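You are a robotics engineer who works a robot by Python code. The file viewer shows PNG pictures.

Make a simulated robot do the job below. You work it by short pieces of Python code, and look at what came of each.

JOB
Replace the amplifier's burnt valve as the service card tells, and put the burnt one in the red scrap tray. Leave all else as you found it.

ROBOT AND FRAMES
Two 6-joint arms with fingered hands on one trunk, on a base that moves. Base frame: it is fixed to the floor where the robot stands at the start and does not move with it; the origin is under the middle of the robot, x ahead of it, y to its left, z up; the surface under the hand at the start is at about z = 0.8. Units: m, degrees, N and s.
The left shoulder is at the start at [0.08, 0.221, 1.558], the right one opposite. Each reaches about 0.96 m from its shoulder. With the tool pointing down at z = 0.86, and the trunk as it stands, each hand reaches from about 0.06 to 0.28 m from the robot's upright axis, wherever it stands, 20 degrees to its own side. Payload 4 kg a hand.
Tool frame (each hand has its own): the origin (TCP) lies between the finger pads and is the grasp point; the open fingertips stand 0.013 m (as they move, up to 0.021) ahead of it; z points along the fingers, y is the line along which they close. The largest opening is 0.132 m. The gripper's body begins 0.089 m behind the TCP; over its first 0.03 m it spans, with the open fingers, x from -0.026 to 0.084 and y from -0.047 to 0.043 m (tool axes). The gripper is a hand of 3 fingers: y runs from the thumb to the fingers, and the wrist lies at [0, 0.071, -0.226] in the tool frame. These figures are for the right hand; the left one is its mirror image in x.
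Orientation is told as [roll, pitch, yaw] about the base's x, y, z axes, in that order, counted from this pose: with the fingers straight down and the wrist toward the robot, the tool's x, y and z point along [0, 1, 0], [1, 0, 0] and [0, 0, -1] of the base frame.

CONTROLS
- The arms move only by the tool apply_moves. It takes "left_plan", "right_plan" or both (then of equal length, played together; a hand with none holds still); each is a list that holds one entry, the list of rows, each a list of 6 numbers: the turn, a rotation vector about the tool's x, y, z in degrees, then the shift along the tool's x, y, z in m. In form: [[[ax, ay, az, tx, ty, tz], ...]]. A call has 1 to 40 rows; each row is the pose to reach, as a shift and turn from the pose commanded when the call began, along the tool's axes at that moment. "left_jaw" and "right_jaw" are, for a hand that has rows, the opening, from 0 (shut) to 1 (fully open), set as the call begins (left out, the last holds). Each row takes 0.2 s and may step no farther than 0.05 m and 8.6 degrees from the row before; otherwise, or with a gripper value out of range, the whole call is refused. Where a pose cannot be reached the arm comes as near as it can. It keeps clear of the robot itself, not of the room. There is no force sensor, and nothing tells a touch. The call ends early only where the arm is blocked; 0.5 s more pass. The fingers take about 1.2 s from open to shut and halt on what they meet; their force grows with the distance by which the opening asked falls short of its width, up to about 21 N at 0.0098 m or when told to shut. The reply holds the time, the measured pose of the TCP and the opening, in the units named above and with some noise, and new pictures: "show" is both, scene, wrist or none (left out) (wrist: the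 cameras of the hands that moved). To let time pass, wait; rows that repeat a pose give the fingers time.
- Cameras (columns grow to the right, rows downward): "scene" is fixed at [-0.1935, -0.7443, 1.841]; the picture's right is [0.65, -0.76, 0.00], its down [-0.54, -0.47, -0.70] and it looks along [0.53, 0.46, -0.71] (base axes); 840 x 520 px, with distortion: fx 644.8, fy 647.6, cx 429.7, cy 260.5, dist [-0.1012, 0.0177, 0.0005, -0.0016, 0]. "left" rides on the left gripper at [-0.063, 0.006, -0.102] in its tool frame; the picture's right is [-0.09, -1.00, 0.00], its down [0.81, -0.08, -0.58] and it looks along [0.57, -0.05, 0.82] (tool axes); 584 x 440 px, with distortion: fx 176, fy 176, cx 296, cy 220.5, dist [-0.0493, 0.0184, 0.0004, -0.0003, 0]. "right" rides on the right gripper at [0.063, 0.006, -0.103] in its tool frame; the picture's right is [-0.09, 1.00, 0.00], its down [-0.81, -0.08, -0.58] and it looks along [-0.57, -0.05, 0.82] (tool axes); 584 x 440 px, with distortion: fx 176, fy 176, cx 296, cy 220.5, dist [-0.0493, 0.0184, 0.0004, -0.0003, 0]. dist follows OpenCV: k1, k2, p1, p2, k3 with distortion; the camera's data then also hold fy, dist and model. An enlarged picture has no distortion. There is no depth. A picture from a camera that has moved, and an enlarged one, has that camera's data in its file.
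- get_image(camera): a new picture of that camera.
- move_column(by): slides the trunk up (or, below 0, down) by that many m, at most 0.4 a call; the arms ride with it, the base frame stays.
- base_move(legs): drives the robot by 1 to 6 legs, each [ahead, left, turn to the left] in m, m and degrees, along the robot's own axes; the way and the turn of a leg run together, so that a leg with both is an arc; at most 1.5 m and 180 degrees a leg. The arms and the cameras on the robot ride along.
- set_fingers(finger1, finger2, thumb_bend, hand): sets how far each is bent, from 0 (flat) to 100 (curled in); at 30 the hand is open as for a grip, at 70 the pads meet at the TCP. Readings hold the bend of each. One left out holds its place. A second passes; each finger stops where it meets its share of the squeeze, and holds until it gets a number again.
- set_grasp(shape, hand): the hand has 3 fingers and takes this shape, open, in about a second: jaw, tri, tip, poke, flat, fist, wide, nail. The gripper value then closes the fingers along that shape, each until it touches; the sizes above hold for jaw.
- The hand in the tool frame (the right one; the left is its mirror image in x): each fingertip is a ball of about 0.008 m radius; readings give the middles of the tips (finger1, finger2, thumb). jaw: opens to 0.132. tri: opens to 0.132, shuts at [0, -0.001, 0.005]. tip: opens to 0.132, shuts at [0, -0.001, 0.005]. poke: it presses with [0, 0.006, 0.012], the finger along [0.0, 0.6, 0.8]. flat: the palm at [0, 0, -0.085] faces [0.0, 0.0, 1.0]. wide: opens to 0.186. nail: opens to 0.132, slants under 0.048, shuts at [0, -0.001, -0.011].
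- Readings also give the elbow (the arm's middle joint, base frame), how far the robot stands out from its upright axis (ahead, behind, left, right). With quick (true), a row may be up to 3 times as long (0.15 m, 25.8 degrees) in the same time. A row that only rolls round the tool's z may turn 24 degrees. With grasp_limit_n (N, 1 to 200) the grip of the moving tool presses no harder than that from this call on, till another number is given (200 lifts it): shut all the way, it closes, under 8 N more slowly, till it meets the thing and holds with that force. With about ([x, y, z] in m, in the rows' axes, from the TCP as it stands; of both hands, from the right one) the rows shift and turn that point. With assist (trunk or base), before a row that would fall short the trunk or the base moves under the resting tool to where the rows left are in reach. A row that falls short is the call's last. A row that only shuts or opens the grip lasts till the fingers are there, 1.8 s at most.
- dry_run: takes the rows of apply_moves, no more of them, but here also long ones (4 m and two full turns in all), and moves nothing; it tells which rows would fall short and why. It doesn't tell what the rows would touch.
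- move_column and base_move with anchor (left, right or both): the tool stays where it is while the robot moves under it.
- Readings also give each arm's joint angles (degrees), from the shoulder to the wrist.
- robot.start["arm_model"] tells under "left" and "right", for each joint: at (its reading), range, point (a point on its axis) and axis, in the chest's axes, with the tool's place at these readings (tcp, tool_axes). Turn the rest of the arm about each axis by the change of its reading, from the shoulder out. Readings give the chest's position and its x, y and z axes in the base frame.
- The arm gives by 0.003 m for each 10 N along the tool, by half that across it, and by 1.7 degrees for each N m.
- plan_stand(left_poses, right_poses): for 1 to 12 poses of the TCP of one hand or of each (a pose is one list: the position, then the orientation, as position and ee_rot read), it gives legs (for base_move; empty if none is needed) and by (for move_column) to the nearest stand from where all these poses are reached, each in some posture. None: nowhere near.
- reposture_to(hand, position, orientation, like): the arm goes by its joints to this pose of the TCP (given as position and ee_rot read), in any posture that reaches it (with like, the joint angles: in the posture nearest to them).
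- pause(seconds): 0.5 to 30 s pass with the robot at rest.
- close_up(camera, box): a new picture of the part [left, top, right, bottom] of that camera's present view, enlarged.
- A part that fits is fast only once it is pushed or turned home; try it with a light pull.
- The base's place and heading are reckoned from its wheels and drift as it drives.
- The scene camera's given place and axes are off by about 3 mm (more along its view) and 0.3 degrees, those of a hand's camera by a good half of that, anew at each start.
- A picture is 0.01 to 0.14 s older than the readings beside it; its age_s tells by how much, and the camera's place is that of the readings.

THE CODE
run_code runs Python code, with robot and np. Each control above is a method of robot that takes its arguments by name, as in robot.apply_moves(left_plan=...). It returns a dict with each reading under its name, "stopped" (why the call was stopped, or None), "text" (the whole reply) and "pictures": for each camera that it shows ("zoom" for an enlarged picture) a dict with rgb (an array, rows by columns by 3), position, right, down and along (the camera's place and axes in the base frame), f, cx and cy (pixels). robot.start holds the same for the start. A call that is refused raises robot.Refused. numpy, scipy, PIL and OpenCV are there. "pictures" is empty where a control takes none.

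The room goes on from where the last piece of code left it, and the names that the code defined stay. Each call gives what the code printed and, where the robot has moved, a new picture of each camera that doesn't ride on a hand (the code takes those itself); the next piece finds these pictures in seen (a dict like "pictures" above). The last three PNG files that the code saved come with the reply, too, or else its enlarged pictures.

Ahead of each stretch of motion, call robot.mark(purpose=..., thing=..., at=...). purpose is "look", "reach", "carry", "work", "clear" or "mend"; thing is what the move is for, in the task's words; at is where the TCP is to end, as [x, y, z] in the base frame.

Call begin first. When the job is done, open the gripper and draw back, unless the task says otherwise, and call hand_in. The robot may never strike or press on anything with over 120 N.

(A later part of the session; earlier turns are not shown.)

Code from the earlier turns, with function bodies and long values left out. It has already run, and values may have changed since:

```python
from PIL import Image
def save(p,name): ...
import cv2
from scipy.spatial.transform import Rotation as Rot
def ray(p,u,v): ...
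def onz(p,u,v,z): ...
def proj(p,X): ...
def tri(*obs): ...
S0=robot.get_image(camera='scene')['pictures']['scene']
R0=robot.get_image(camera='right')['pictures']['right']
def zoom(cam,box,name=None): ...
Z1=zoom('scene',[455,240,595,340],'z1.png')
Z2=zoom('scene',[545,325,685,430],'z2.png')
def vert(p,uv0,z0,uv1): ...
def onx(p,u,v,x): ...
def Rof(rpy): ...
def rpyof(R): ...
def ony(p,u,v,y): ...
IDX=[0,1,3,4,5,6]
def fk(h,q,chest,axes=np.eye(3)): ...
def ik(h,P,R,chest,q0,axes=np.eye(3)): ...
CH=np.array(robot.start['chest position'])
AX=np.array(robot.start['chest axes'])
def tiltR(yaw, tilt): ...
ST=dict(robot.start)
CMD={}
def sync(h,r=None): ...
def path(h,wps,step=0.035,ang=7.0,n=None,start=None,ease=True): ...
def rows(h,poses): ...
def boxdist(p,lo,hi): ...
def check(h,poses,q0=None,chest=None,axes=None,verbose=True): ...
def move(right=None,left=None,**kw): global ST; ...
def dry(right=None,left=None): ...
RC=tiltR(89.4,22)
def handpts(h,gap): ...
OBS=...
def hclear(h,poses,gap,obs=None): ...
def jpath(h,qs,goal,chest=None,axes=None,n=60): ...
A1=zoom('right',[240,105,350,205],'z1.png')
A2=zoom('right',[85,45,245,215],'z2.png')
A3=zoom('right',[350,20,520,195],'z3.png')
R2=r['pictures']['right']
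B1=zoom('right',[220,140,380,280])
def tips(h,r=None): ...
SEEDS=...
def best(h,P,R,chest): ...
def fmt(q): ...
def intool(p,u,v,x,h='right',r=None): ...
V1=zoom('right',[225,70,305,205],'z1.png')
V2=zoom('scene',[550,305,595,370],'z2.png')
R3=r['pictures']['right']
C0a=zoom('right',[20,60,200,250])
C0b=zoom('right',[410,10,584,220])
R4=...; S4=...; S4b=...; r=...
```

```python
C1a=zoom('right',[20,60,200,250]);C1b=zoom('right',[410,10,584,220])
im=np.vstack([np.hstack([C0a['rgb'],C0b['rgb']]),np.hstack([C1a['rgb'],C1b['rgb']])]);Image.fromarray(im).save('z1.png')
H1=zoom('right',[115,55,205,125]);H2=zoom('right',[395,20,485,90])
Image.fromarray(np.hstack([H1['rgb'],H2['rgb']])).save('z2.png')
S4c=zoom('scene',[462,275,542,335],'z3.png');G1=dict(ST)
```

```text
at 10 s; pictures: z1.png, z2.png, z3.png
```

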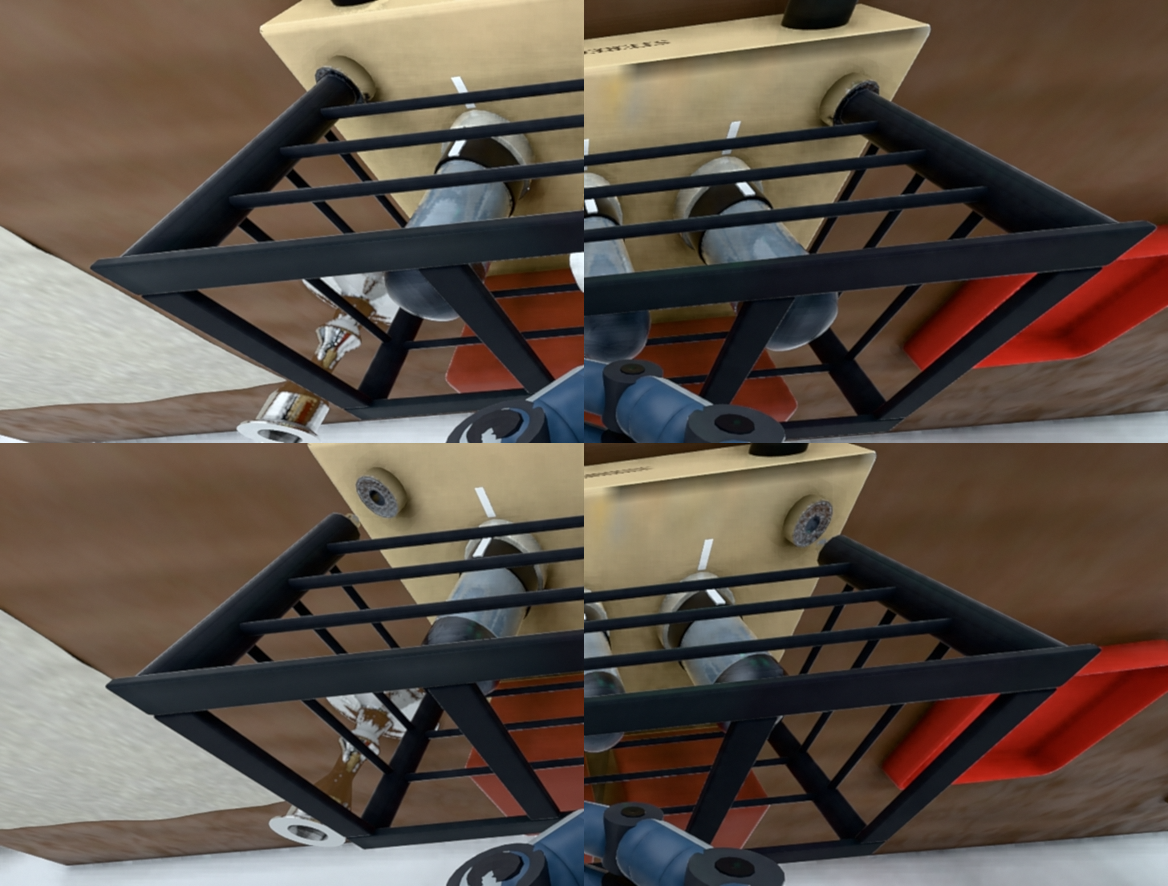

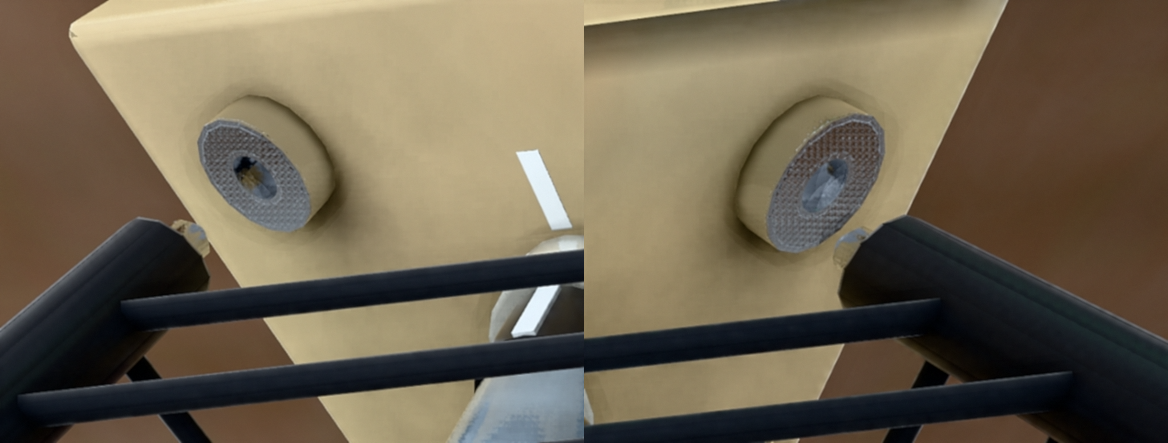

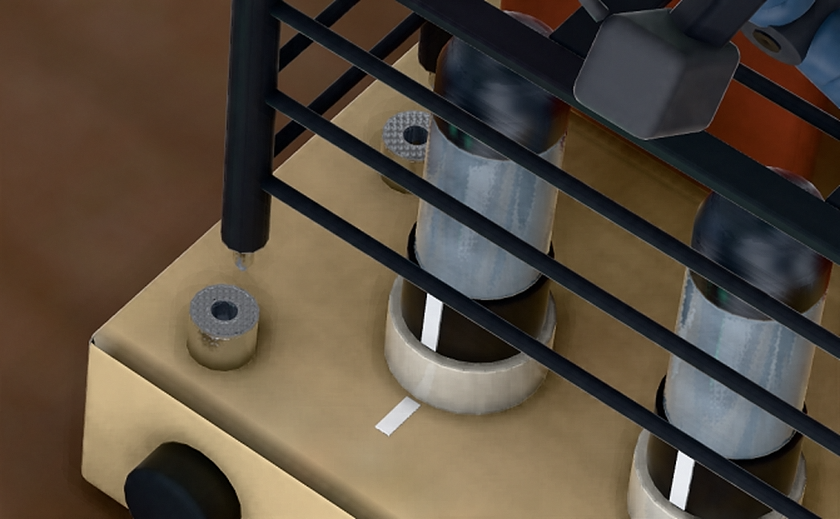

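```python
print('hole FR',tri((H1,255,176),(S4b,362,335)),onz(H1,255,176,0.864),onz(S4b,362,335,0.864))
print('hole FL',tri((H2,242,184),(S4c,224,310)),onz(H2,242,184,0.864),onz(S4c,224,310,0.864))
print('hole RR',onz(S4b,499,163,0.864),'RL',onz(S4c,414,135,0.864))
print('seated FR',tri((A2,107,238),(C0a,91,268)),'FL',tri((A3,475,181),(C0b,573,226)),'RL',tri((A3,296,406),(C0b,310,430)),'RR',tri((A2,303,415),(C0a,357,420)))
print('now FR',tri((C1a,106,243),(S4,542,308)),'FL',tri((C1b,516,204),(S4,203,99)),'RL',tri((C1b,290,409),(S4,269,44)),'RR',tri((C1a,361,404),(S4,603,235)))
print('pin tip FR',tri((H1,200,232),(S4b,386,296)),'FL',tri((H2,259,245),(S4c,241,269)))
print('cloth',onz(S0,835,418,0.8),onz(S0,795,518,0.8),'edge',onz(S0,560,445,0.8),onz(S0,640,497,0.8))
ZE=zoom('scene',[600,330,840,520],'z1.png')
```

```text
hole FR (array([ 0.4887, -0.5723,  0.8678]), [0.0007417468010530087, 0.0007417468010529509]) [ 0.4904 -0.5753  0.864 ] [ 0.4906 -0.5714  0.864 ]
hole FL (array([ 0.4926, -0.2795,  0.8679]), [0.0014933957350885796, 0.0014933957350885814]) [ 0.4942 -0.2755  0.864 ] [ 0.4944 -0.2793  0.864 ]
hole RR [ 0.563  -0.5719  0.864 ] RL [ 0.5662 -0.2801  0.864 ]
seated FR (array([ 0.4848, -0.5802,  0.981 ]), [0.0004900170348178704, 0.0004900170348178417]) FL (array([ 0.4868, -0.2758,  0.9847]), [5.593026745230634e-05, 5.5930267452471304e-05]) RL (array([ 0.569 , -0.2754,  0.9851]), [0.0008840007570077628, 0.0008840007570077145]) RR (array([ 0.568 , -0.5797,  0.9834]), [0.00011787562776101768, 0.00011787562776098464])
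now FR (array([ 0.4797, -0.5777,  1.0101]), [0.003226643036118815, 0.003226643036118616]) FL (array([ 0.4855, -0.2771,  1.0081]), [0.0012169392226387779, 0.0012169392226387776]) RL (array([ 0.5616, -0.2835,  1.0148]), [0.0006591289692632363, 0.0006591289692632648]) RR (array([ 0.5624, -0.5788,  1.0131]), [0.0025432167364810437, 0.0025432167364807796])
pin tip FR (array([ 0.4898, -0.5745,  0.8872]), [0.0008690761047224912, 0.0008690761047224067]) FL (array([ 0.4969, -0.2802,  0.8796]), [0.0018728670161495089, 0.0018728670161495026])
cloth [ 0.7721 -0.93    0.8   ] [ 0.528  -0.9376  0.8   ] edge [ 0.387  -0.5502  0.8   ] [ 0.3926 -0.71    0.8   ]
at 10 s; pictures: z1.png
```

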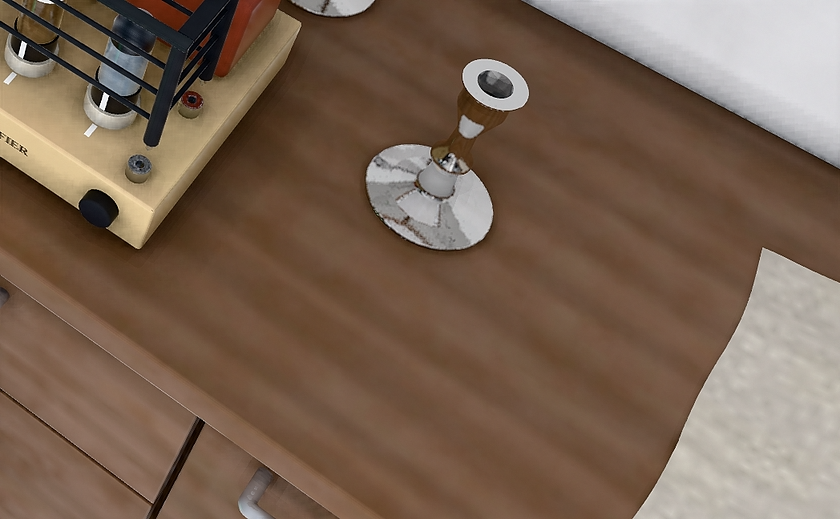

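```python
g=zoom('right',[250,150,350,245],'z1.png');g2=zoom('scene',[535,258,595,305],'z2.png')
a=np.hstack([R3['rgb'][140:260,230:370],R4['rgb'][140:260,230:370]]);Image.fromarray(cv2.resize(a,None,fx=4,fy=4,interpolation=cv2.INTER_CUBIC)).save('z3.png')
print(ST['right_fingertips'])
```

```text
[[0.0125, 0.0137, 0.0051], [-0.012, 0.0137, 0.0054], [-0.0001, -0.0127, 0.0037]]
at 10 s; pictures: z1.png, z2.png, z3.png
```

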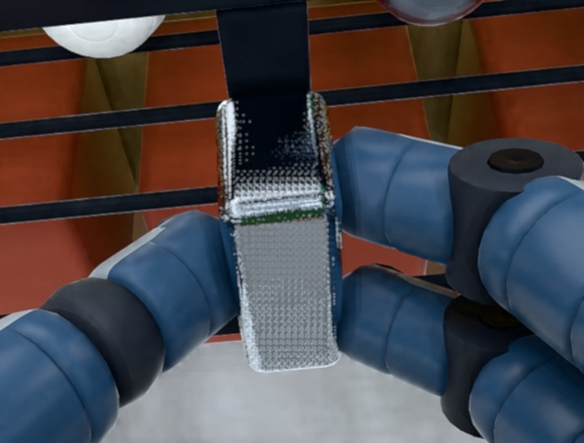

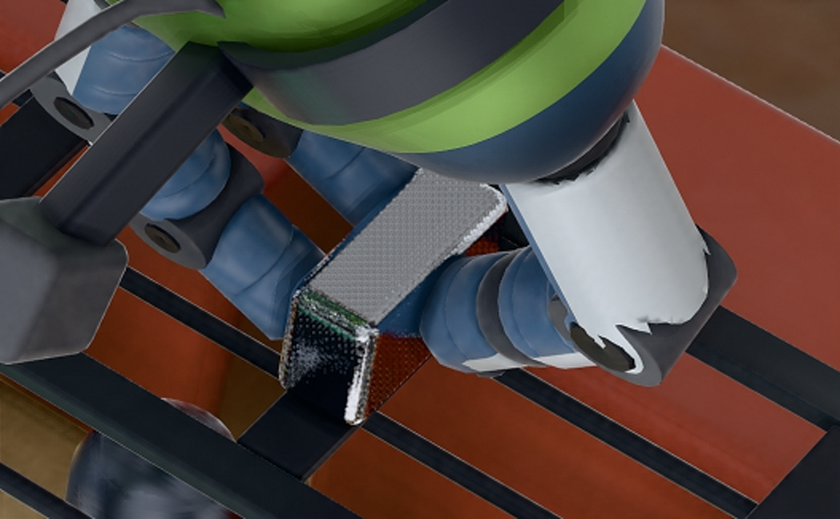

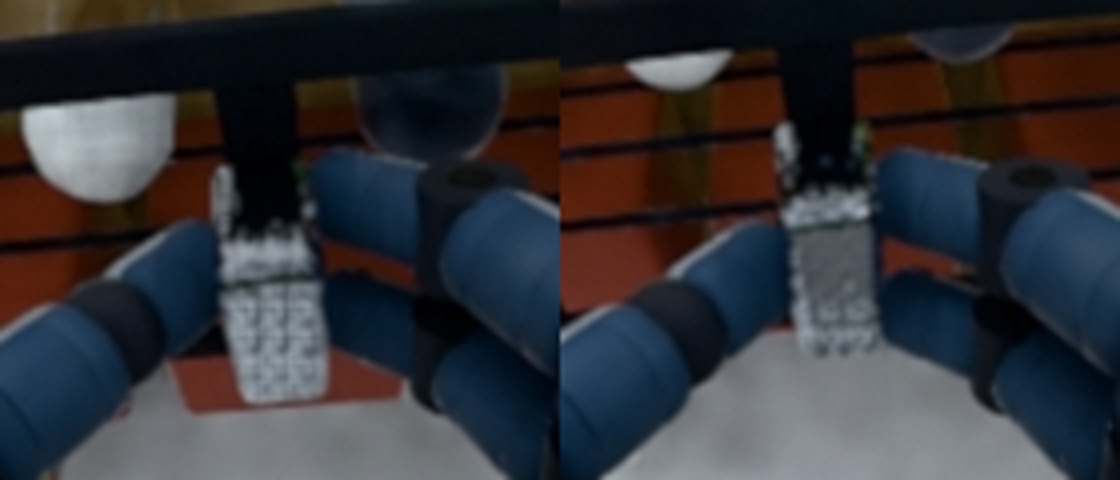

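```python
print('top edge',onz(ZE,0,262,0.8),onz(ZE,390,515,0.8),'cloth',onz(ZE,763,248,0.8),onz(ZE,700,390,0.8),onz(ZE,634,518,0.8))
PD=np.array([0.482,-0.767,0.948])
p1=path('right',[([0.527,-0.4262,1.10],RC),([0.524,-0.445,1.132],RC),([0.50,-0.62,1.132],RC),([0.484,-0.755,1.10],RC),([0.482,-0.767,1.04],RC),([0.482,-0.767,0.975],RC)],step=0.028)
p1+=[(np.array([0.482,-0.767,z]),RC) for z in (0.964,0.956,0.951,0.948)]
q,mc=check('right',p1);print(mc,len(p1));dry(right=p1)
```

```text
top edge [ 0.3998 -0.526   0.8   ] [ 0.4111 -0.8097  0.8   ] cloth [ 0.7644 -0.9301  0.8   ] [ 0.6249 -0.9306  0.8   ] [ 0.5099 -0.9266  0.8   ]
0 [ 0.527 -0.426  1.048] [  20.    2.  106.  -31.  -76. -103.] err 0.0000 wrist [ 0.443 -0.355  1.258] cab 0.069
1 [ 0.527 -0.426  1.068] [  20.    3.  109.  -31.  -79. -105.] err 0.0000 wrist [ 0.443 -0.355  1.277] cab 0.059
2 [ 0.527 -0.426  1.087] [  20.    4.  111.  -31.  -82. -107.] err 0.0000 wrist [ 0.443 -0.355  1.297] cab 0.052
3 [ 0.527 -0.428  1.109] [  21.    5.  114.  -30.  -85. -109.] err 0.0000 wrist [ 0.443 -0.357  1.318] cab 0.048
4 [ 0.525 -0.441  1.131] [  23.    7.  115.  -29.  -87. -112.] err 0.0000 wrist [ 0.441 -0.371  1.34 ] cab 0.049
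5 [ 0.522 -0.458  1.132] [  25.    7.  115.  -28.  -86. -114.] err 0.0000 wrist [ 0.438 -0.388  1.341] cab 0.052
6 [ 0.519 -0.48   1.132] [  28.    8.  114.  -26.  -85. -116.] err 0.0000 wrist [ 0.435 -0.409  1.341] cab 0.057
7 [ 0.515 -0.506  1.132] [  31.   10.  112.  -24.  -83. -118.] err 0.0000 wrist [ 0.431 -0.435  1.341] cab 0.067
8 [ 0.511 -0.535  1.132] [  35.   12.  109.  -22.  -82. -121.] err 0.0000 wrist [ 0.427 -0.464  1.341] cab 0.083
9 [ 0.507 -0.566  1.132] [  39.   14.  106.  -19.  -80. -124.] err 0.0000 wrist [ 0.423 -0.495  1.341] cab 0.102
10 [ 0.503 -0.596  1.132] [  42.   16.  103.  -17.  -78. -126.] err 0.0000 wrist [ 0.419 -0.526  1.341] cab 0.106
11 [ 0.499 -0.625  1.132] [  45.   18.  100.  -15.  -76. -128.] err 0.0000 wrist [ 0.416 -0.554  1.341] cab 0.109
12 [ 0.496 -0.656  1.13 ] [  48.   21.   95.  -14.  -74. -130.] err 0.0000 wrist [ 0.412 -0.585  1.339] cab 0.113
13 [ 0.492 -0.688  1.125] [  50.   24.   90.  -12.  -71. -132.] err 0.0000 wrist [ 0.408 -0.618  1.335] cab 0.117
14 [ 0.489 -0.718  1.118] [  53.   27.   84.  -10.  -68. -134.] err 0.0000 wrist [ 0.405 -0.647  1.328] cab 0.120
15 [ 0.486 -0.741  1.11 ] [  54.   29.   79.   -9.  -64. -135.] err 0.0000 wrist [ 0.402 -0.671  1.319] cab 0.123
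16 [ 0.484 -0.755  1.1  ] [  55.   31.   75.   -9.  -62. -136.] err 0.0000 wrist [ 0.4   -0.684  1.31 ] cab 0.125
17 [ 0.483 -0.762  1.082] [  56.   31.   71.   -9.  -58. -136.] err 0.0000 wrist [ 0.399 -0.691  1.291] cab 0.126
18 [ 0.482 -0.766  1.055] [  56.   31.   66.   -9.  -54. -135.] err 0.0000 wrist [ 0.398 -0.695  1.265] cab 0.128
19 [ 0.482 -0.767  1.032] [  56.   32.   62.   -9.  -50. -134.] err 0.0000 wrist [ 0.398 -0.696  1.242] cab 0.132
20 [ 0.482 -0.767  1.012] [  56.   32.   58.  -10.  -46. -133.] err 0.0000 wrist [ 0.398 -0.696  1.221] cab 0.137
21 [ 0.482 -0.767  0.993] [  56.   33.   54.  -11.  -43. -133.] err 0.0000 wrist [ 0.398 -0.696  1.202] cab 0.144
22 [ 0.482 -0.767  0.975] [  56.   33.   49.  -11.  -39. -131.] err 0.0000 wrist [ 0.398 -0.696  1.184] cab 0.152
23 [ 0.482 -0.767  0.964] [  56.   34.   46.  -12.  -37. -131.] err 0.0000 wrist [ 0.398 -0.696  1.173] cab 0.158
24 [ 0.482 -0.767  0.956] [  56.   35.   43.  -13.  -35. -130.] err 0.0000 wrist [ 0.398 -0.696  1.165] cab 0.162
25 [ 0.482 -0.767  0.951] [  56.   35.   42.  -13.  -34. -129.] err 0.0000 wrist [ 0.398 -0.696  1.16 ] cab 0.165
26 [ 0.482 -0.767  0.948] [  56.   36.   41.  -13.  -33. -129.] err 0.0000 wrist [ 0.398 -0.696  1.157] cab 0.166
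0.04768948921089766 27
every row is in reach
right fingertips at the last pose, as now bent (base frame): [[0.472, -0.753, 0.941], [0.494, -0.753, 0.95], [0.482, -0.78, 0.946]]
at 10 s; pictures: scene
```

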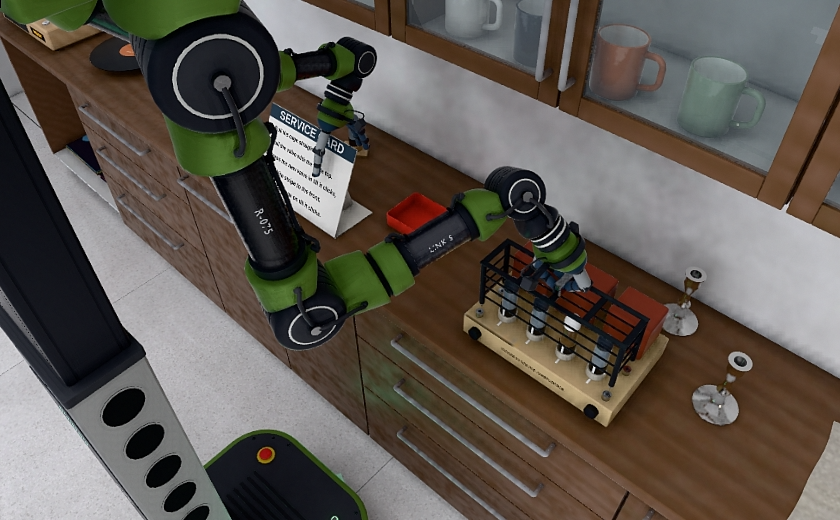

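```python
X,Y=0.486,-0.765
p1=path('right',[([0.527,-0.4262,1.10],RC),([0.524,-0.445,1.132],RC),([0.503,-0.62,1.132],RC),([X+0.002,Y+0.012,1.10],RC),([X,Y,1.04],RC),([X,Y,0.975],RC)],step=0.028)
p1+=[(np.array([X,Y,z]),RC) for z in (0.964,0.956,0.951,0.948)]
robot.mark(purpose='carry',thing='cage',at=[X,Y,0.948])
r=move(right=p1,show='wrist')
R5=r['pictures']['right'];save(R5,'r.png')
S5=zoom('scene',[560,340,800,520],'z1.png');S5v=zoom('scene',[490,265,630,395],'z2.png')
```

```text
right t 16.9 pos [0.4843, -0.7644, 0.9501] err [-0.0017  0.0006  0.0021] roterr [ 0.2  0.1 -0. ] gap 0.0117 q [56.0, 34.2, 0.0, 44.1, -12.7, -34.8, -129.8]
at 17 s; pictures: scene, r.png, z1.png, z2.png
```

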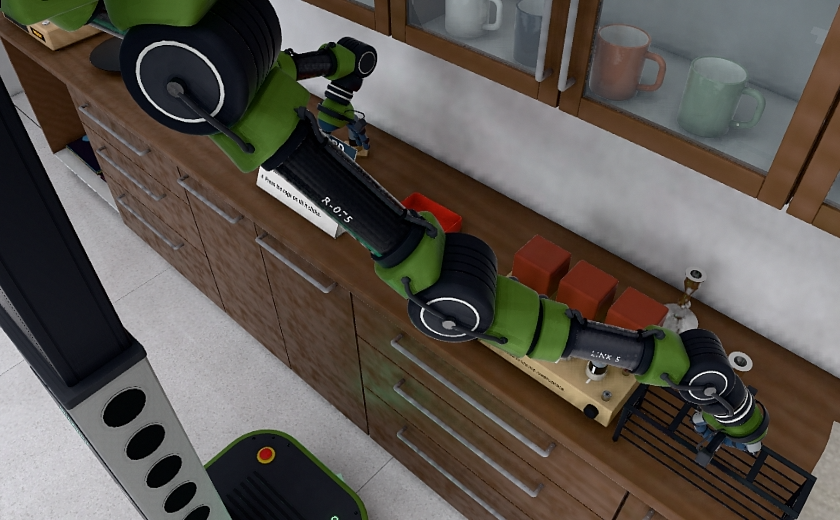

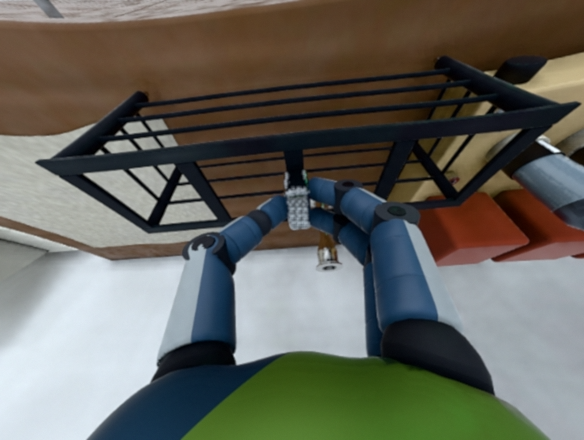

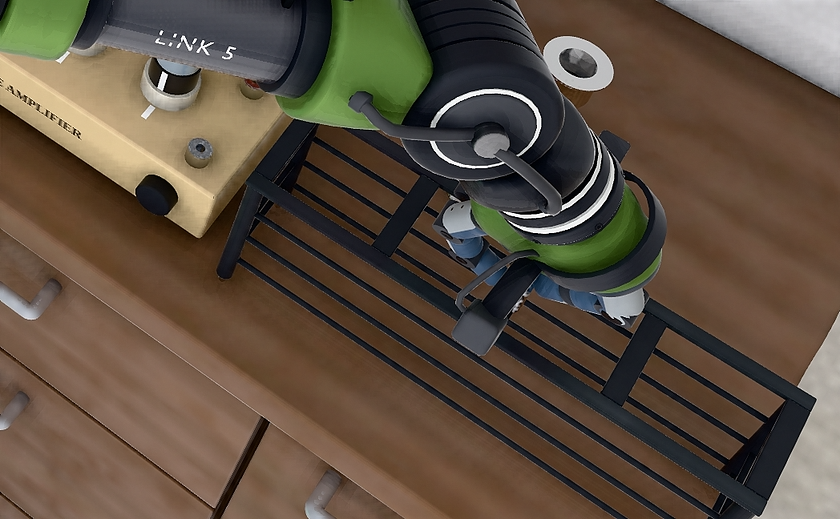

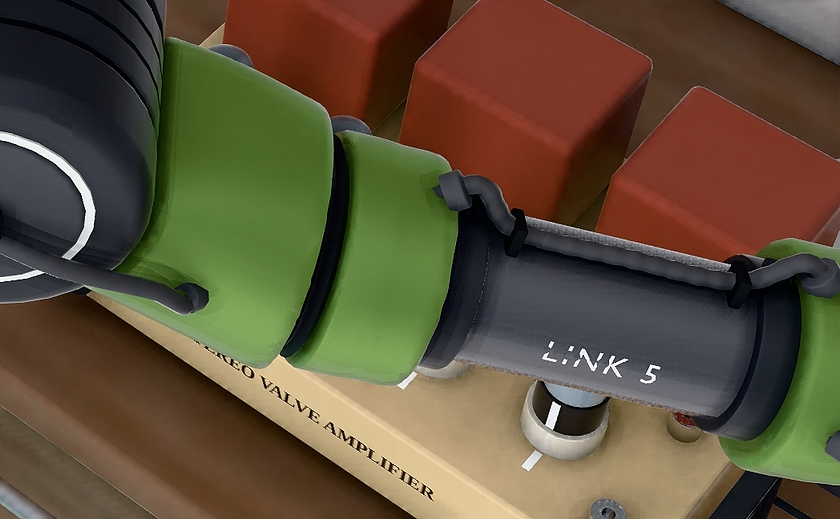

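```python
robot.mark(purpose='carry',thing='cage',at=[X,Y,0.9445])
r=move(right=[(np.array([X,Y,0.9445]),RC)])
robot.mark(purpose='clear',thing='cage',at=[X,Y,0.9445])
r=move(right=[CMD['right']],right_jaw=0.33,show='wrist')
R6=r['pictures']['right'];save(R6,'r.png')
K6a=zoom('right',[20,60,200,250]);K6b=zoom('right',[410,10,584,220]);K6c=zoom('right',[250,150,350,245])
RV=tiltR(89.3,40)
VX,VY=0.5275,-0.4605
pre=np.array([VX,VY,0.922])-0.072*RV[:,2]
pr=path('right',[([X-0.005,Y,0.99],tiltR(89.4,24)),([0.472,-0.68,1.015],tiltR(89.4,30)),([0.468,-0.52,1.005],tiltR(89.3,38)),(pre,RV)],step=0.032)
print(check('right',pr,verbose=False),len(pr))
pll=path('left',[([0.60,0.13,0.942],tiltR(0,1.5)),([0.60,0.07,0.945],tiltR(0,8))],n=len(pr))
print(check('left',pll,verbose=True));print(hclear('left',pll[-1:],0.132))
dry(right=pr,left=pll)
hp,hr=handpts('left',0.132)
print(proj(S0,[0.775,0.365,0.84]),proj(S0,pll[-1][0]+hp@pll[-1][1].T).round(0)[-14:].tolist())
```

```text
right t 17.5 pos [0.4862, -0.7643, 0.9469] err [0.0002 0.0007 0.0024] roterr [ 0.2  0.1 -0. ] gap 0.0117 q [56.0, 34.5, 0.0, 42.9, -13.0, -34.1, -129.4]
right t 18.9 pos [0.4859, -0.7644, 0.9468] err [-0.0001  0.0006  0.0023] roterr [ 0.2  0.1 -0. ] gap 0.0434 q [56.0, 34.6, 0.0, 42.6, -13.0, -33.9, -129.3]
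(array([ 33.1686, -11.014 ,   0.    , 102.0151, -24.2785, -41.5462,
       -96.5568]), 0.15420384992048702) 13
0 [0.6   0.211 0.942] [  -1.   41.   33.    1. -114.    1.] err 0.0000 wrist [0.67  0.211 1.168] cab 0.034
1 [0.6   0.201 0.942] [  -2.   40.   34.    1. -114.    2.] err 0.0000 wrist [0.669 0.201 1.168] cab 0.034
2 [0.6   0.19  0.942] [  -3.   40.   34.    2. -114.    3.] err 0.0000 wrist [0.668 0.19  1.168] cab 0.034
3 [0.6   0.178 0.942] [  -4.   40.   34.    3. -114.    4.] err 0.0000 wrist [0.668 0.178 1.168] cab 0.034
4 [0.6   0.165 0.942] [  -5.   40.   34.    4. -113.    6.] err 0.0000 wrist [0.667 0.165 1.169] cab 0.034
5 [0.6   0.151 0.942] [  -7.   41.   34.    5. -113.    7.] err 0.0000 wrist [0.666 0.151 1.169] cab 0.034
6 [0.6   0.138 0.942] [  -8.   41.   33.    5. -112.    8.] err 0.0000 wrist [0.665 0.138 1.169] cab 0.033
7 [0.6   0.125 0.942] [  -9.   40.   34.    6. -112.   10.] err 0.0000 wrist [0.662 0.125 1.17 ] cab 0.033
8 [0.6   0.112 0.942] [ -11.   39.   37.    7. -112.   11.] err 0.0000 wrist [0.657 0.112 1.172] cab 0.034
9 [0.6   0.1   0.943] [ -12.   38.   39.    7. -112.   13.] err 0.0000 wrist [0.652 0.1   1.174] cab 0.034
10 [0.6   0.089 0.944] [ -13.   37.   41.    8. -111.   14.] err 0.0000 wrist [0.647 0.089 1.175] cab 0.035
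11 [0.6   0.079 0.944] [ -14.   36.   43.    8. -111.   15.] err 0.0000 wrist [0.642 0.079 1.177] cab 0.036
12 [0.6   0.07  0.945] [ -15.   36.   44.    9. -111.   16.] err 0.0000 wrist [0.639 0.07  1.178] cab 0.036
(array([ -15.053 ,   35.7571,    0.    ,   43.9695,    8.5407, -110.6501,
         15.8377]), 0.033060847483351044)
{'cage': (np.float64(0.26), 0), 'grip': (np.float64(0.402), 0), 'trafo': (np.float64(0.269), 0), 'chassis': (np.float64(0.294), 0), 'card': (np.float64(0.042), 0), 'table': (np.float64(0.121), 0), 'wall': (np.float64(0.192), 0)}
every row is in reach
left fingertips at the last pose, as now bent (base frame): [[0.673, 0.059, 0.952], [0.673, 0.083, 0.952], [0.525, 0.071, 0.932]]
right fingertips at the last pose, as now bent (base frame): [[0.474, -0.431, 0.968], [0.493, -0.431, 0.983], [0.482, -0.491, 0.976]]
[[354.0869 136.3084]] [[361.0, 186.0], [369.0, 160.0], [357.0, 158.0], [354.0, 147.0], [385.0, 135.0], [383.0, 124.0], [376.0, 169.0], [373.0, 158.0], [404.0, 145.0], [403.0, 134.0], [395.0, 180.0], [393.0, 168.0], [424.0, 155.0], [422.0, 143.0]]
at 19 s; pictures: scene, r.png
```

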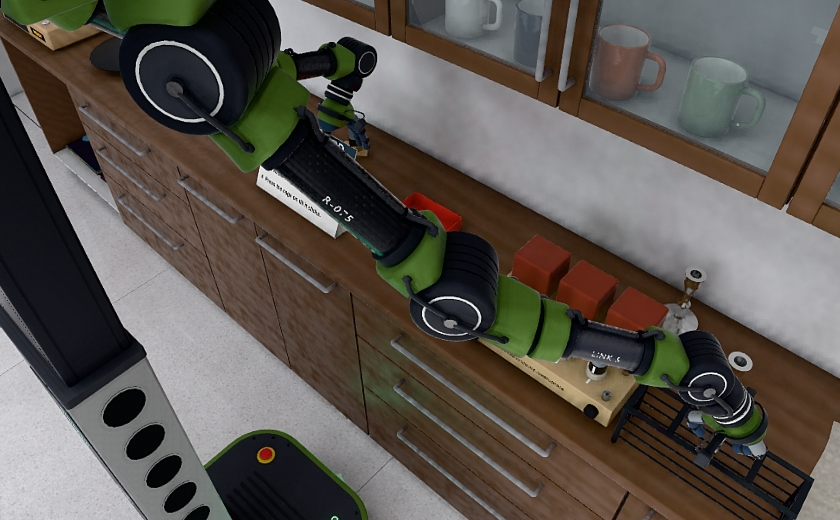

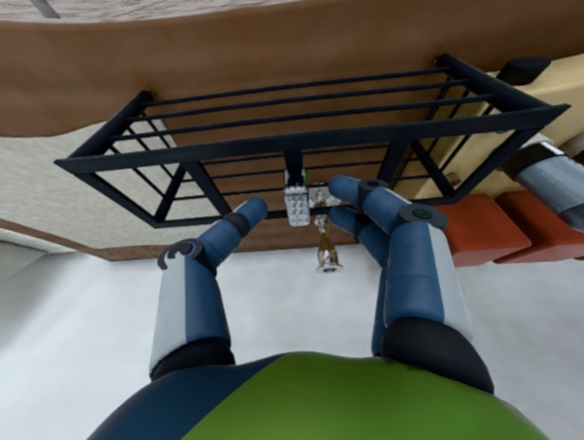

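```python
N=15
pr=path('right',[([X-0.004,Y,0.99],tiltR(89.4,24)),([0.472,-0.68,1.015],tiltR(89.4,30)),([0.468,-0.52,1.005],tiltR(89.3,38)),(pre,RV)],n=N)
pll=path('left',[([0.60,0.15,0.942],tiltR(0,1.5)),([0.603,0.088,0.942],tiltR(0,7)),([0.65,0.065,0.95],tiltR(0,24)),([0.72,0.07,0.965],tiltR(0,42))],n=N)
print(check('left',pll,verbose=True));print([hclear('left',[p],0.132,{'c':OBS['card']})['c'][0] for p in pll])
print(best('left',*pll[-1],CH+[0,0,-0.25]))
OB2={'valves':([0.511,-0.546,0.8],[0.546,-0.305,0.966]),'cage2':([0.44,-0.92,0.8],[0.53,-0.61,0.928]),'trafo':OBS['trafo'],'chassis':OBS['chassis']}
print(hclear('right',pr,0.044,OB2))
dry(right=pr,left=pll)
```

```text
0 [0.6   0.204 0.942] [  -2.   40.   34.    1. -114.    2.] err 0.0000 wrist [0.669 0.204 1.168] cab 0.035
1 [0.6   0.187 0.942] [  -3.   40.   35.    2. -114.    3.] err 0.0000 wrist [0.668 0.187 1.169] cab 0.035
2 [0.6   0.168 0.942] [  -5.   40.   35.    4. -114.    5.] err 0.0000 wrist [0.666 0.168 1.169] cab 0.034
3 [0.6   0.147 0.942] [  -7.   40.   35.    5. -113.    8.] err 0.0000 wrist [0.664 0.147 1.17 ] cab 0.034
4 [0.601 0.122 0.942] [ -10.   38.   38.    6. -112.   10.] err 0.0000 wrist [0.657 0.122 1.172] cab 0.035
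5 [0.602 0.097 0.942] [ -12.   37.   40.    7. -111.   13.] err 0.0000 wrist [0.65  0.097 1.174] cab 0.035
6 [0.605 0.084 0.942] [ -14.   35.   45.    8. -110.   14.] err 0.0000 wrist [0.639 0.084 1.176] cab 0.038
7 [0.615 0.075 0.944] [ -15.   33.   49.    7. -107.   15.] err 0.0000 wrist [0.63  0.075 1.18 ] cab 0.041
8 [0.631 0.068 0.947] [ -16.   33.   50.    6. -104.   16.] err 0.0000 wrist [0.626 0.068 1.183] cab 0.041
9 [0.647 0.065 0.949] [ -16.   32.   52.    5. -100.   16.] err 0.0000 wrist [0.624 0.065 1.185] cab 0.040
10 [0.662 0.065 0.952] [-16.  31.  53.   4. -96.  16.] err 0.0000 wrist [0.62  0.065 1.185] cab 0.040
11 [0.677 0.065 0.955] [-16.  31.  53.   2. -92.  16.] err 0.0000 wrist [0.619 0.065 1.185] cab 0.040
12 [0.692 0.066 0.959] [-16.  31.  53.   1. -88.  16.] err 0.0000 wrist [0.619 0.066 1.183] cab 0.042
13 [0.707 0.068 0.962] [-16.  31.  53.   0. -85.  16.] err 0.0000 wrist [0.62  0.068 1.182] cab 0.043
14 [0.72  0.07  0.965] [-16.  32.  52.  -0. -81.  16.] err 0.0000 wrist [0.622 0.07  1.18 ] cab 0.045
(array([-15.5016,  31.5048,   0.    ,  51.5774,  -0.449 , -81.1751,
        15.5708]), 0.03410191038417819)
[np.float64(-0.013), np.float64(-0.013), np.float64(-0.013), np.float64(-0.013), np.float64(0.005), np.float64(0.016), np.float64(0.028), np.float64(0.037), np.float64(0.044), np.float64(0.047), np.float64(0.047), np.float64(0.047), np.float64(0.046), np.float64(0.044), np.float64(0.042)]
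None
{'valves': (np.float64(0.014), 14), 'cage2': (np.float64(0.02), 0), 'trafo': (np.float64(0.084), 14), 'chassis': (np.float64(0.105), 14)}
every row is in reach
left fingertips at the last pose, as now bent (base frame): [[0.777, 0.059, 1.013], [0.777, 0.083, 1.013], [0.666, 0.071, 0.914]]
right fingertips at the last pose, as now bent (base frame): [[0.474, -0.431, 0.968], [0.493, -0.431, 0.983], [0.482, -0.491, 0.976]]
at 19 s; pictures: scene
```

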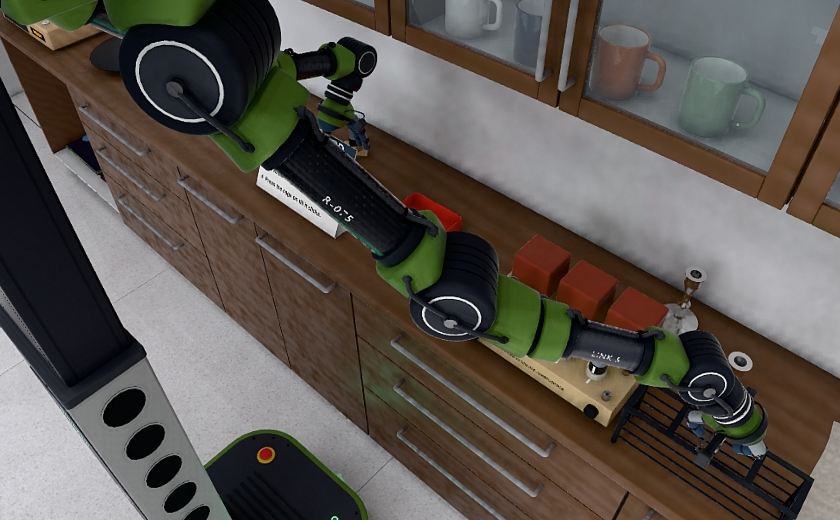

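```python
N=19
pr=path('right',[([X-0.004,Y,0.99],tiltR(89.4,24)),([0.472,-0.68,1.015],tiltR(89.4,30)),([0.468,-0.52,1.005],tiltR(89.3,38)),(pre,RV)],n=N)
pll=path('left',[([0.60,0.15,0.942],tiltR(0,1.5)),([0.603,0.088,0.942],tiltR(0,5)),([0.65,0.06,0.95],tiltR(35,14)),([0.72,0.08,0.965],tiltR(95,22))],n=N)
q,mc=check('left',pll,verbose=False);cl=[hclear('left',[p],0.132,{'c':OBS['card']})['c'][0] for p in pll];print(q,mc,cl)
qq=best('left',*pll[-1],CH+[0,0,-0.25]);print(fmt(qq))
d=robot.dry_run(left_plan=rows('left',pll),right_plan=rows('right',pr))['text'];print(d)
mx=max(np.degrees(Rot.from_matrix(pll[i+1][1]@pll[i][1].T).magnitude()) for i in range(N-1));print(mx)
if qq is not None and mc>0.02 and 'every row' in d and min(cl[7:])>0.015 and mx<8.5:
    robot.mark(purpose='reach',thing='burnt valve (right hand); new valve (left hand)',at=pre.tolist())
    r=move(right=pr,left=pll,show='wrist')
    R7=r['pictures']['right'];L7=r['pictures']['left'];Image.fromarray(np.hstack([L7['rgb'],R7['rgb']])).save('r.png')
    S7=zoom('scene',[320,100,390,170],'z1.png');V7=zoom('right',[220,70,380,230],'z2.png')
```

```text
[ -7.2476  30.164    0.      52.4185  43.3366 -59.8695  79.3115] 0.028303396459359517 [np.float64(-0.013), np.float64(-0.013), np.float64(-0.013), np.float64(0.011), np.float64(0.029), np.float64(0.043), np.float64(0.051), np.float64(0.056), np.float64(0.06), np.float64(0.061), np.float64(0.061), np.float64(0.061), np.float64(0.061), np.float64(0.061), np.float64(0.061), np.float64(0.061), np.float64(0.062), np.float64(0.062), np.float64(0.062)]
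[-7, 35, 88, 36, -91, 105]
every row is in reach
left fingertips at the last pose, as now bent (base frame): [[0.726, 0.156, 0.964], [0.704, 0.154, 0.955], [0.726, 0.007, 0.966]]
right fingertips at the last pose, as now bent (base frame): [[0.474, -0.431, 0.968], [0.493, -0.431, 0.983], [0.482, -0.491, 0.976]]
7.540286789660041
right t 24.3 pos [0.4807, -0.4604, 0.9788] err [-0.0005  0.0001  0.0016] roterr [ 0.1 -0.   0. ] gap 0.0435 q [33.8, -11.6, 0.0, 103.0, -23.3, -41.5, -97.6]
left t 24.3 pos [0.7181, 0.0818, 0.9674] err [-0.0019  0.0018  0.0024] roterr [-0.2 -0.2 -0. ] gap 0.1321 q [-7.1, 28.7, 0.0, 55.4, 43.1, -60.8, 80.0]
at 24 s; pictures: scene, r.png, z1.png, z2.png
```

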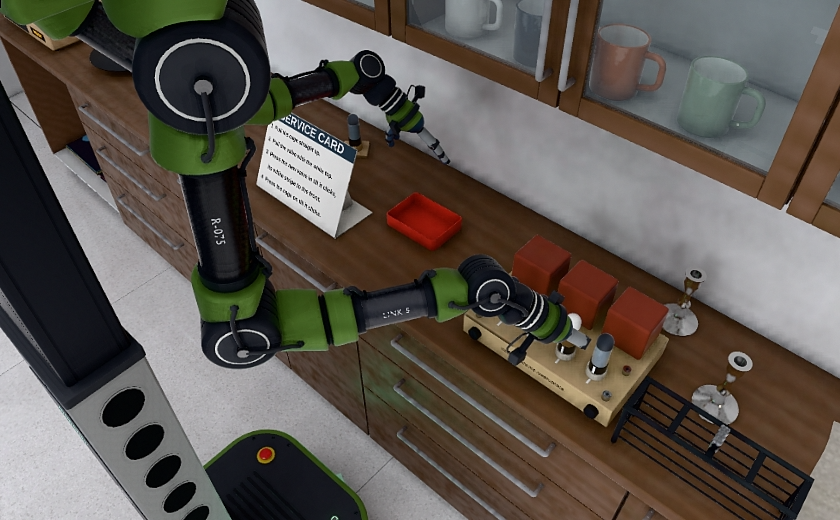

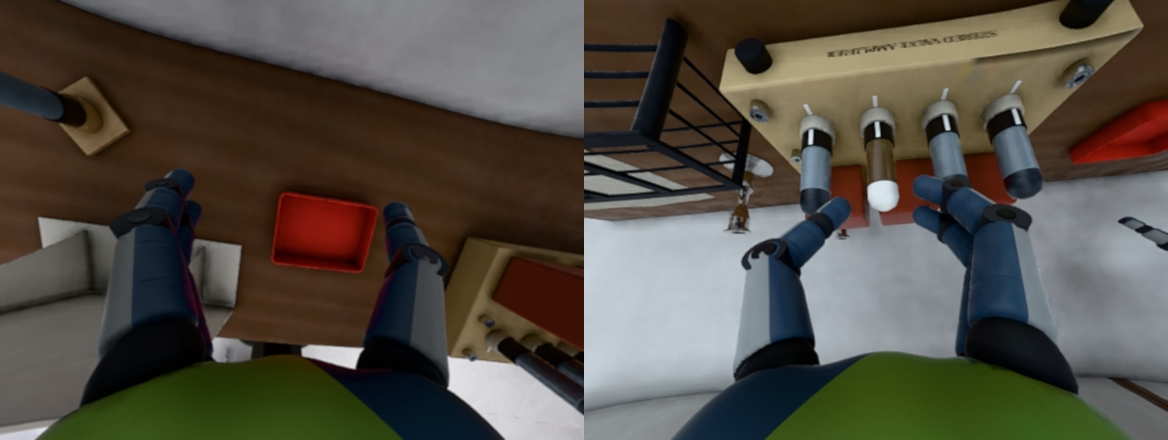

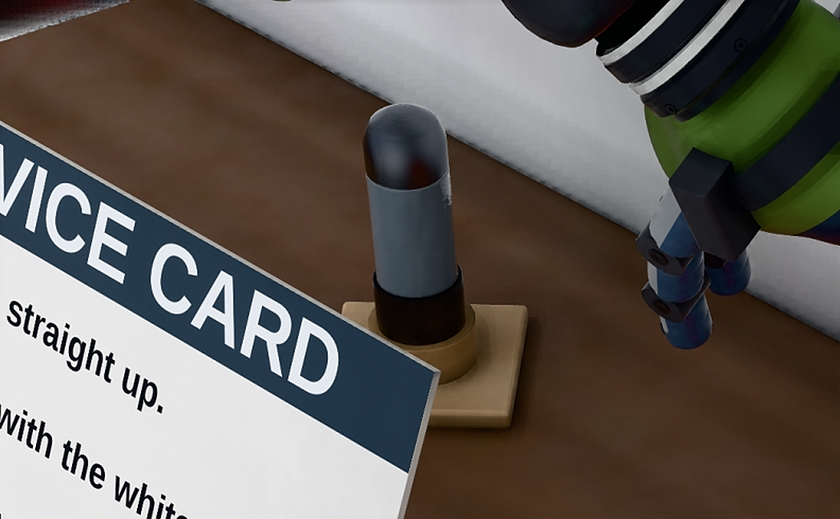

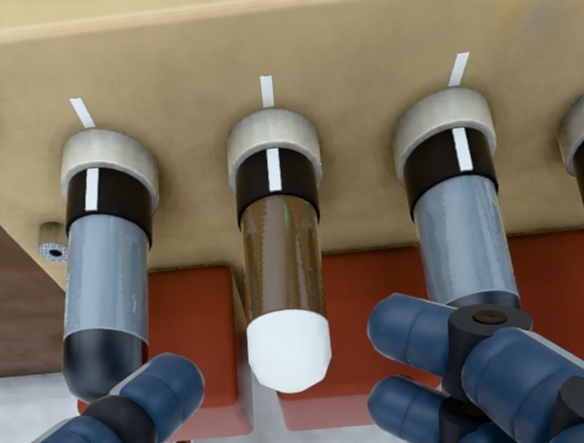

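```python
LN=zoom('left',[0,55,140,165],'z1.png');LT=zoom('left',[255,175,395,285],'z2.png');SC=zoom('scene',[250,105,370,240],'z3.png')
print(L7['position'],R7['position'])
print('plate corners',onz(S7,512,428,0.8),onz(S7,527,306,0.81),onz(S7,344,302,0.81),onz(S7,514,418,0.81))
print('mark3',tri((V7,266,76),(A2,536,79)),tri((V7,266,76),(Z2,123,182)))
print('stripe top',tri((V7,275,191),(V1,264,160)))
print('dome',tri((V7,289,352),(A1,141,182)),tri((V7,289,352),(V2,424,130)))
for z in (0.853,0.865,0.885,0.9,0.92,0.935,0.95,0.965):
    X_=[VX,VY,z];print(z,proj(V7,X_),proj(V7,[VX,VY+0.015,z])-proj(V7,X_),proj(V7,[VX-0.016,VY,z]))
```

```text
[0.7368 0.0941 1.085 ] [ 0.3669 -0.4544  1.0173]
plate corners [0.7666 0.3098 0.8   ] [0.8154 0.3493 0.81  ] [0.7722 0.4031 0.81  ] [0.7622 0.3034 0.81  ]
mark3 (array([ 0.4943, -0.4593,  0.8612]), [0.0003008968713095859, 0.00030089687130959776]) (array([ 0.4963, -0.4598,  0.8555]), [0.002045285010784248, 0.00204528501078434])
stripe top (array([ 0.5089, -0.4594,  0.8959]), [0.00017095147790451742, 0.00017095147790457176])
dome (array([ 0.529 , -0.4603,  0.9498]), [0.0007057298593892617, 0.0007057298593892988]) (array([ 0.5248, -0.4608,  0.9504]), [0.0015570176653395785, 0.001557017665339493])
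0.853 [[270.0773 136.7192]] [[35.7529 -4.34  ]] [[265.9024 102.5163]]
0.865 [[271.8699 160.3334]] [[36.3323 -4.3007]] [[267.7773 127.5747]]
0.885 [[274.9877 201.4045]] [[37.3407 -4.2241]] [[271.0504 171.3191]]
0.9 [[277.4397 233.7058]] [[38.1345 -4.1566]] [[273.6355 205.8677]]
0.92 [[280.8727 278.9285]] [[39.247  -4.0515]] [[277.2708 254.4522]]
0.935 [[283.579  314.5792]] [[40.1248 -3.9597]] [[280.15   292.9316]]
0.95 [[286.4065 351.8268]] [[41.0428 -3.8556]] [[283.1708 333.3039]]
0.965 [[289.3636 390.7812]] [[42.0038 -3.7376]] [[286.3439 375.7124]]
at 24 s; pictures: z1.png, z2.png, z3.png
```

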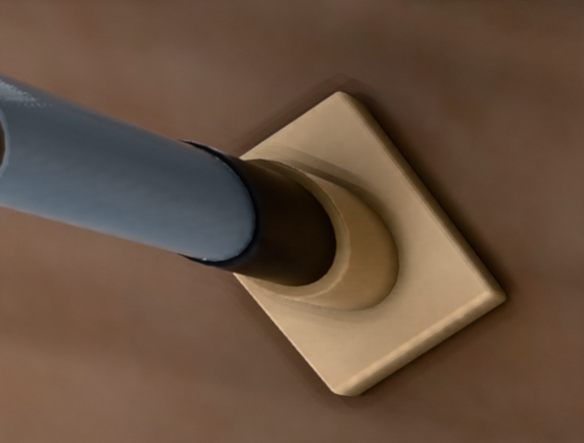

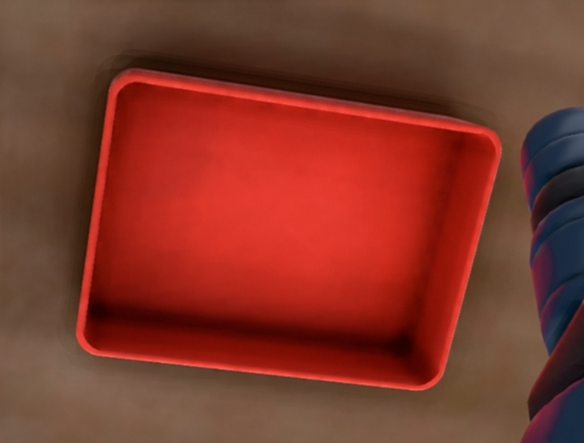

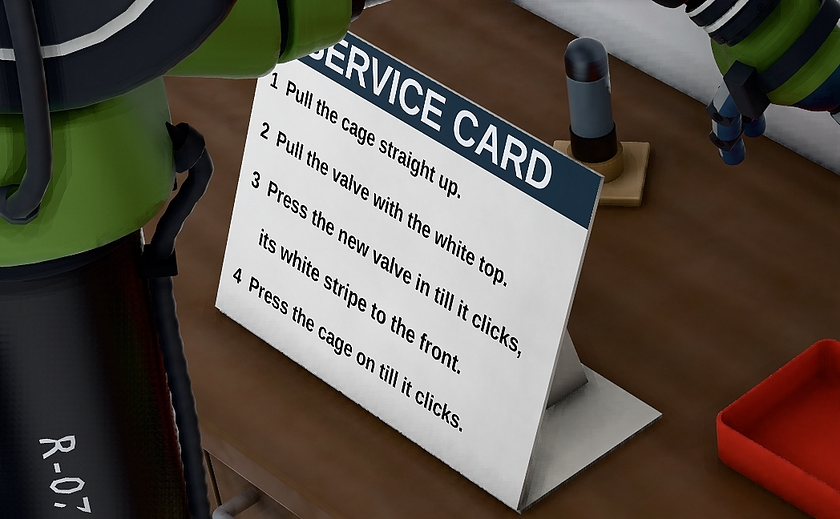

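```python
GV=np.array([VX,-0.4604,0.921])-0.005*RV[:,2]
robot.mark(purpose='reach',thing='burnt valve',at=GV.tolist())
r=move(right=path('right',[(GV,RV)],step=0.018),right_jaw=0.30,show='wrist')
R8=r['pictures']['right'];V8=zoom('right',[190,90,410,290],'z1.png');S8=zoom('scene',[525,295,615,380],'z2.png');print(tips('right'))
```

```text
right t 25.7 pos [0.5226, -0.4603, 0.9258] err [-0.0017  0.0001  0.001 ] roterr [ 0.1 -0.   0. ] gap 0.0401 q [29.7, -5.0, 0.0, 87.9, -32.5, -35.9, -85.5]
[[ 0.5167 -0.432   0.9137]
 [ 0.5359 -0.4324  0.9304]
 [ 0.5242 -0.489   0.9227]]
at 26 s; pictures: scene, z1.png, z2.png
```

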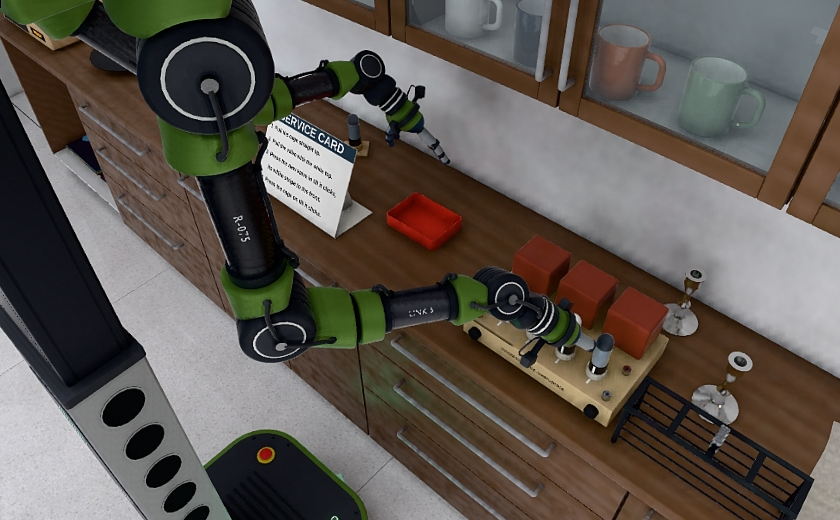

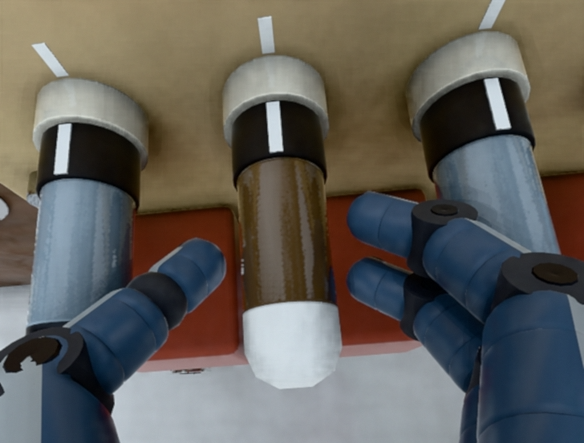

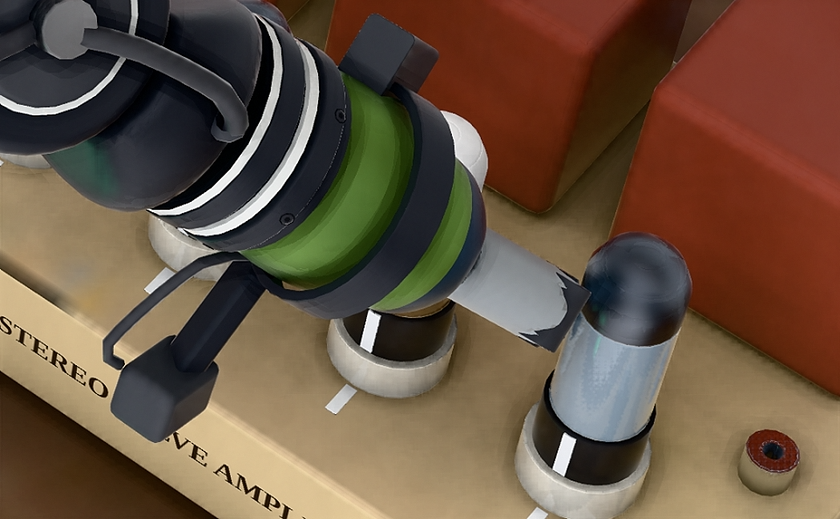

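```python
robot.mark(purpose='work',thing='burnt valve',at=(GV+[0,0,0.035]).tolist())
r=move(right=[CMD['right']],right_jaw=0.0,show='wrist')
V9=zoom('right',[190,90,410,290]);print(r['right_fingertips'])
if 0.022<r['right_finger_gap']<0.034:
    r=move(right=[(GV+[0,0,dz],RV) for dz in (0.003,0.007,0.012,0.018,0.026,0.035)],show='wrist')
    V10=zoom('right',[190,90,410,290]);Image.fromarray(np.hstack([V9['rgb'],V10['rgb']])).save('z1.png');S10=zoom('scene',[525,295,615,380],'z2.png');V10b=zoom('right',[240,70,350,170],'z3.png')
```

```text
right t 27.2 pos [0.5234, -0.4618, 0.926] err [-0.0009 -0.0014  0.0012] roterr [ 0.2 -0.   0. ] gap 0.0252 q [29.7, -4.9, 0.0, 87.7, -32.4, -35.9, -85.6]
[[0.0118, 0.0188, 0.0053], [-0.011, 0.0188, 0.0047], [-0.0005, -0.0199, 0.003]]
right t 29.1 pos [0.5227, -0.46, 0.9619] err [-0.0016  0.0004  0.0021] roterr [ 0.1 -0.   0. ] gap 0.0254 q [29.7, -5.9, 0.0, 94.6, -28.8, -40.9, -90.3]
at 29 s; pictures: scene, z1.png, z2.png, z3.png
```

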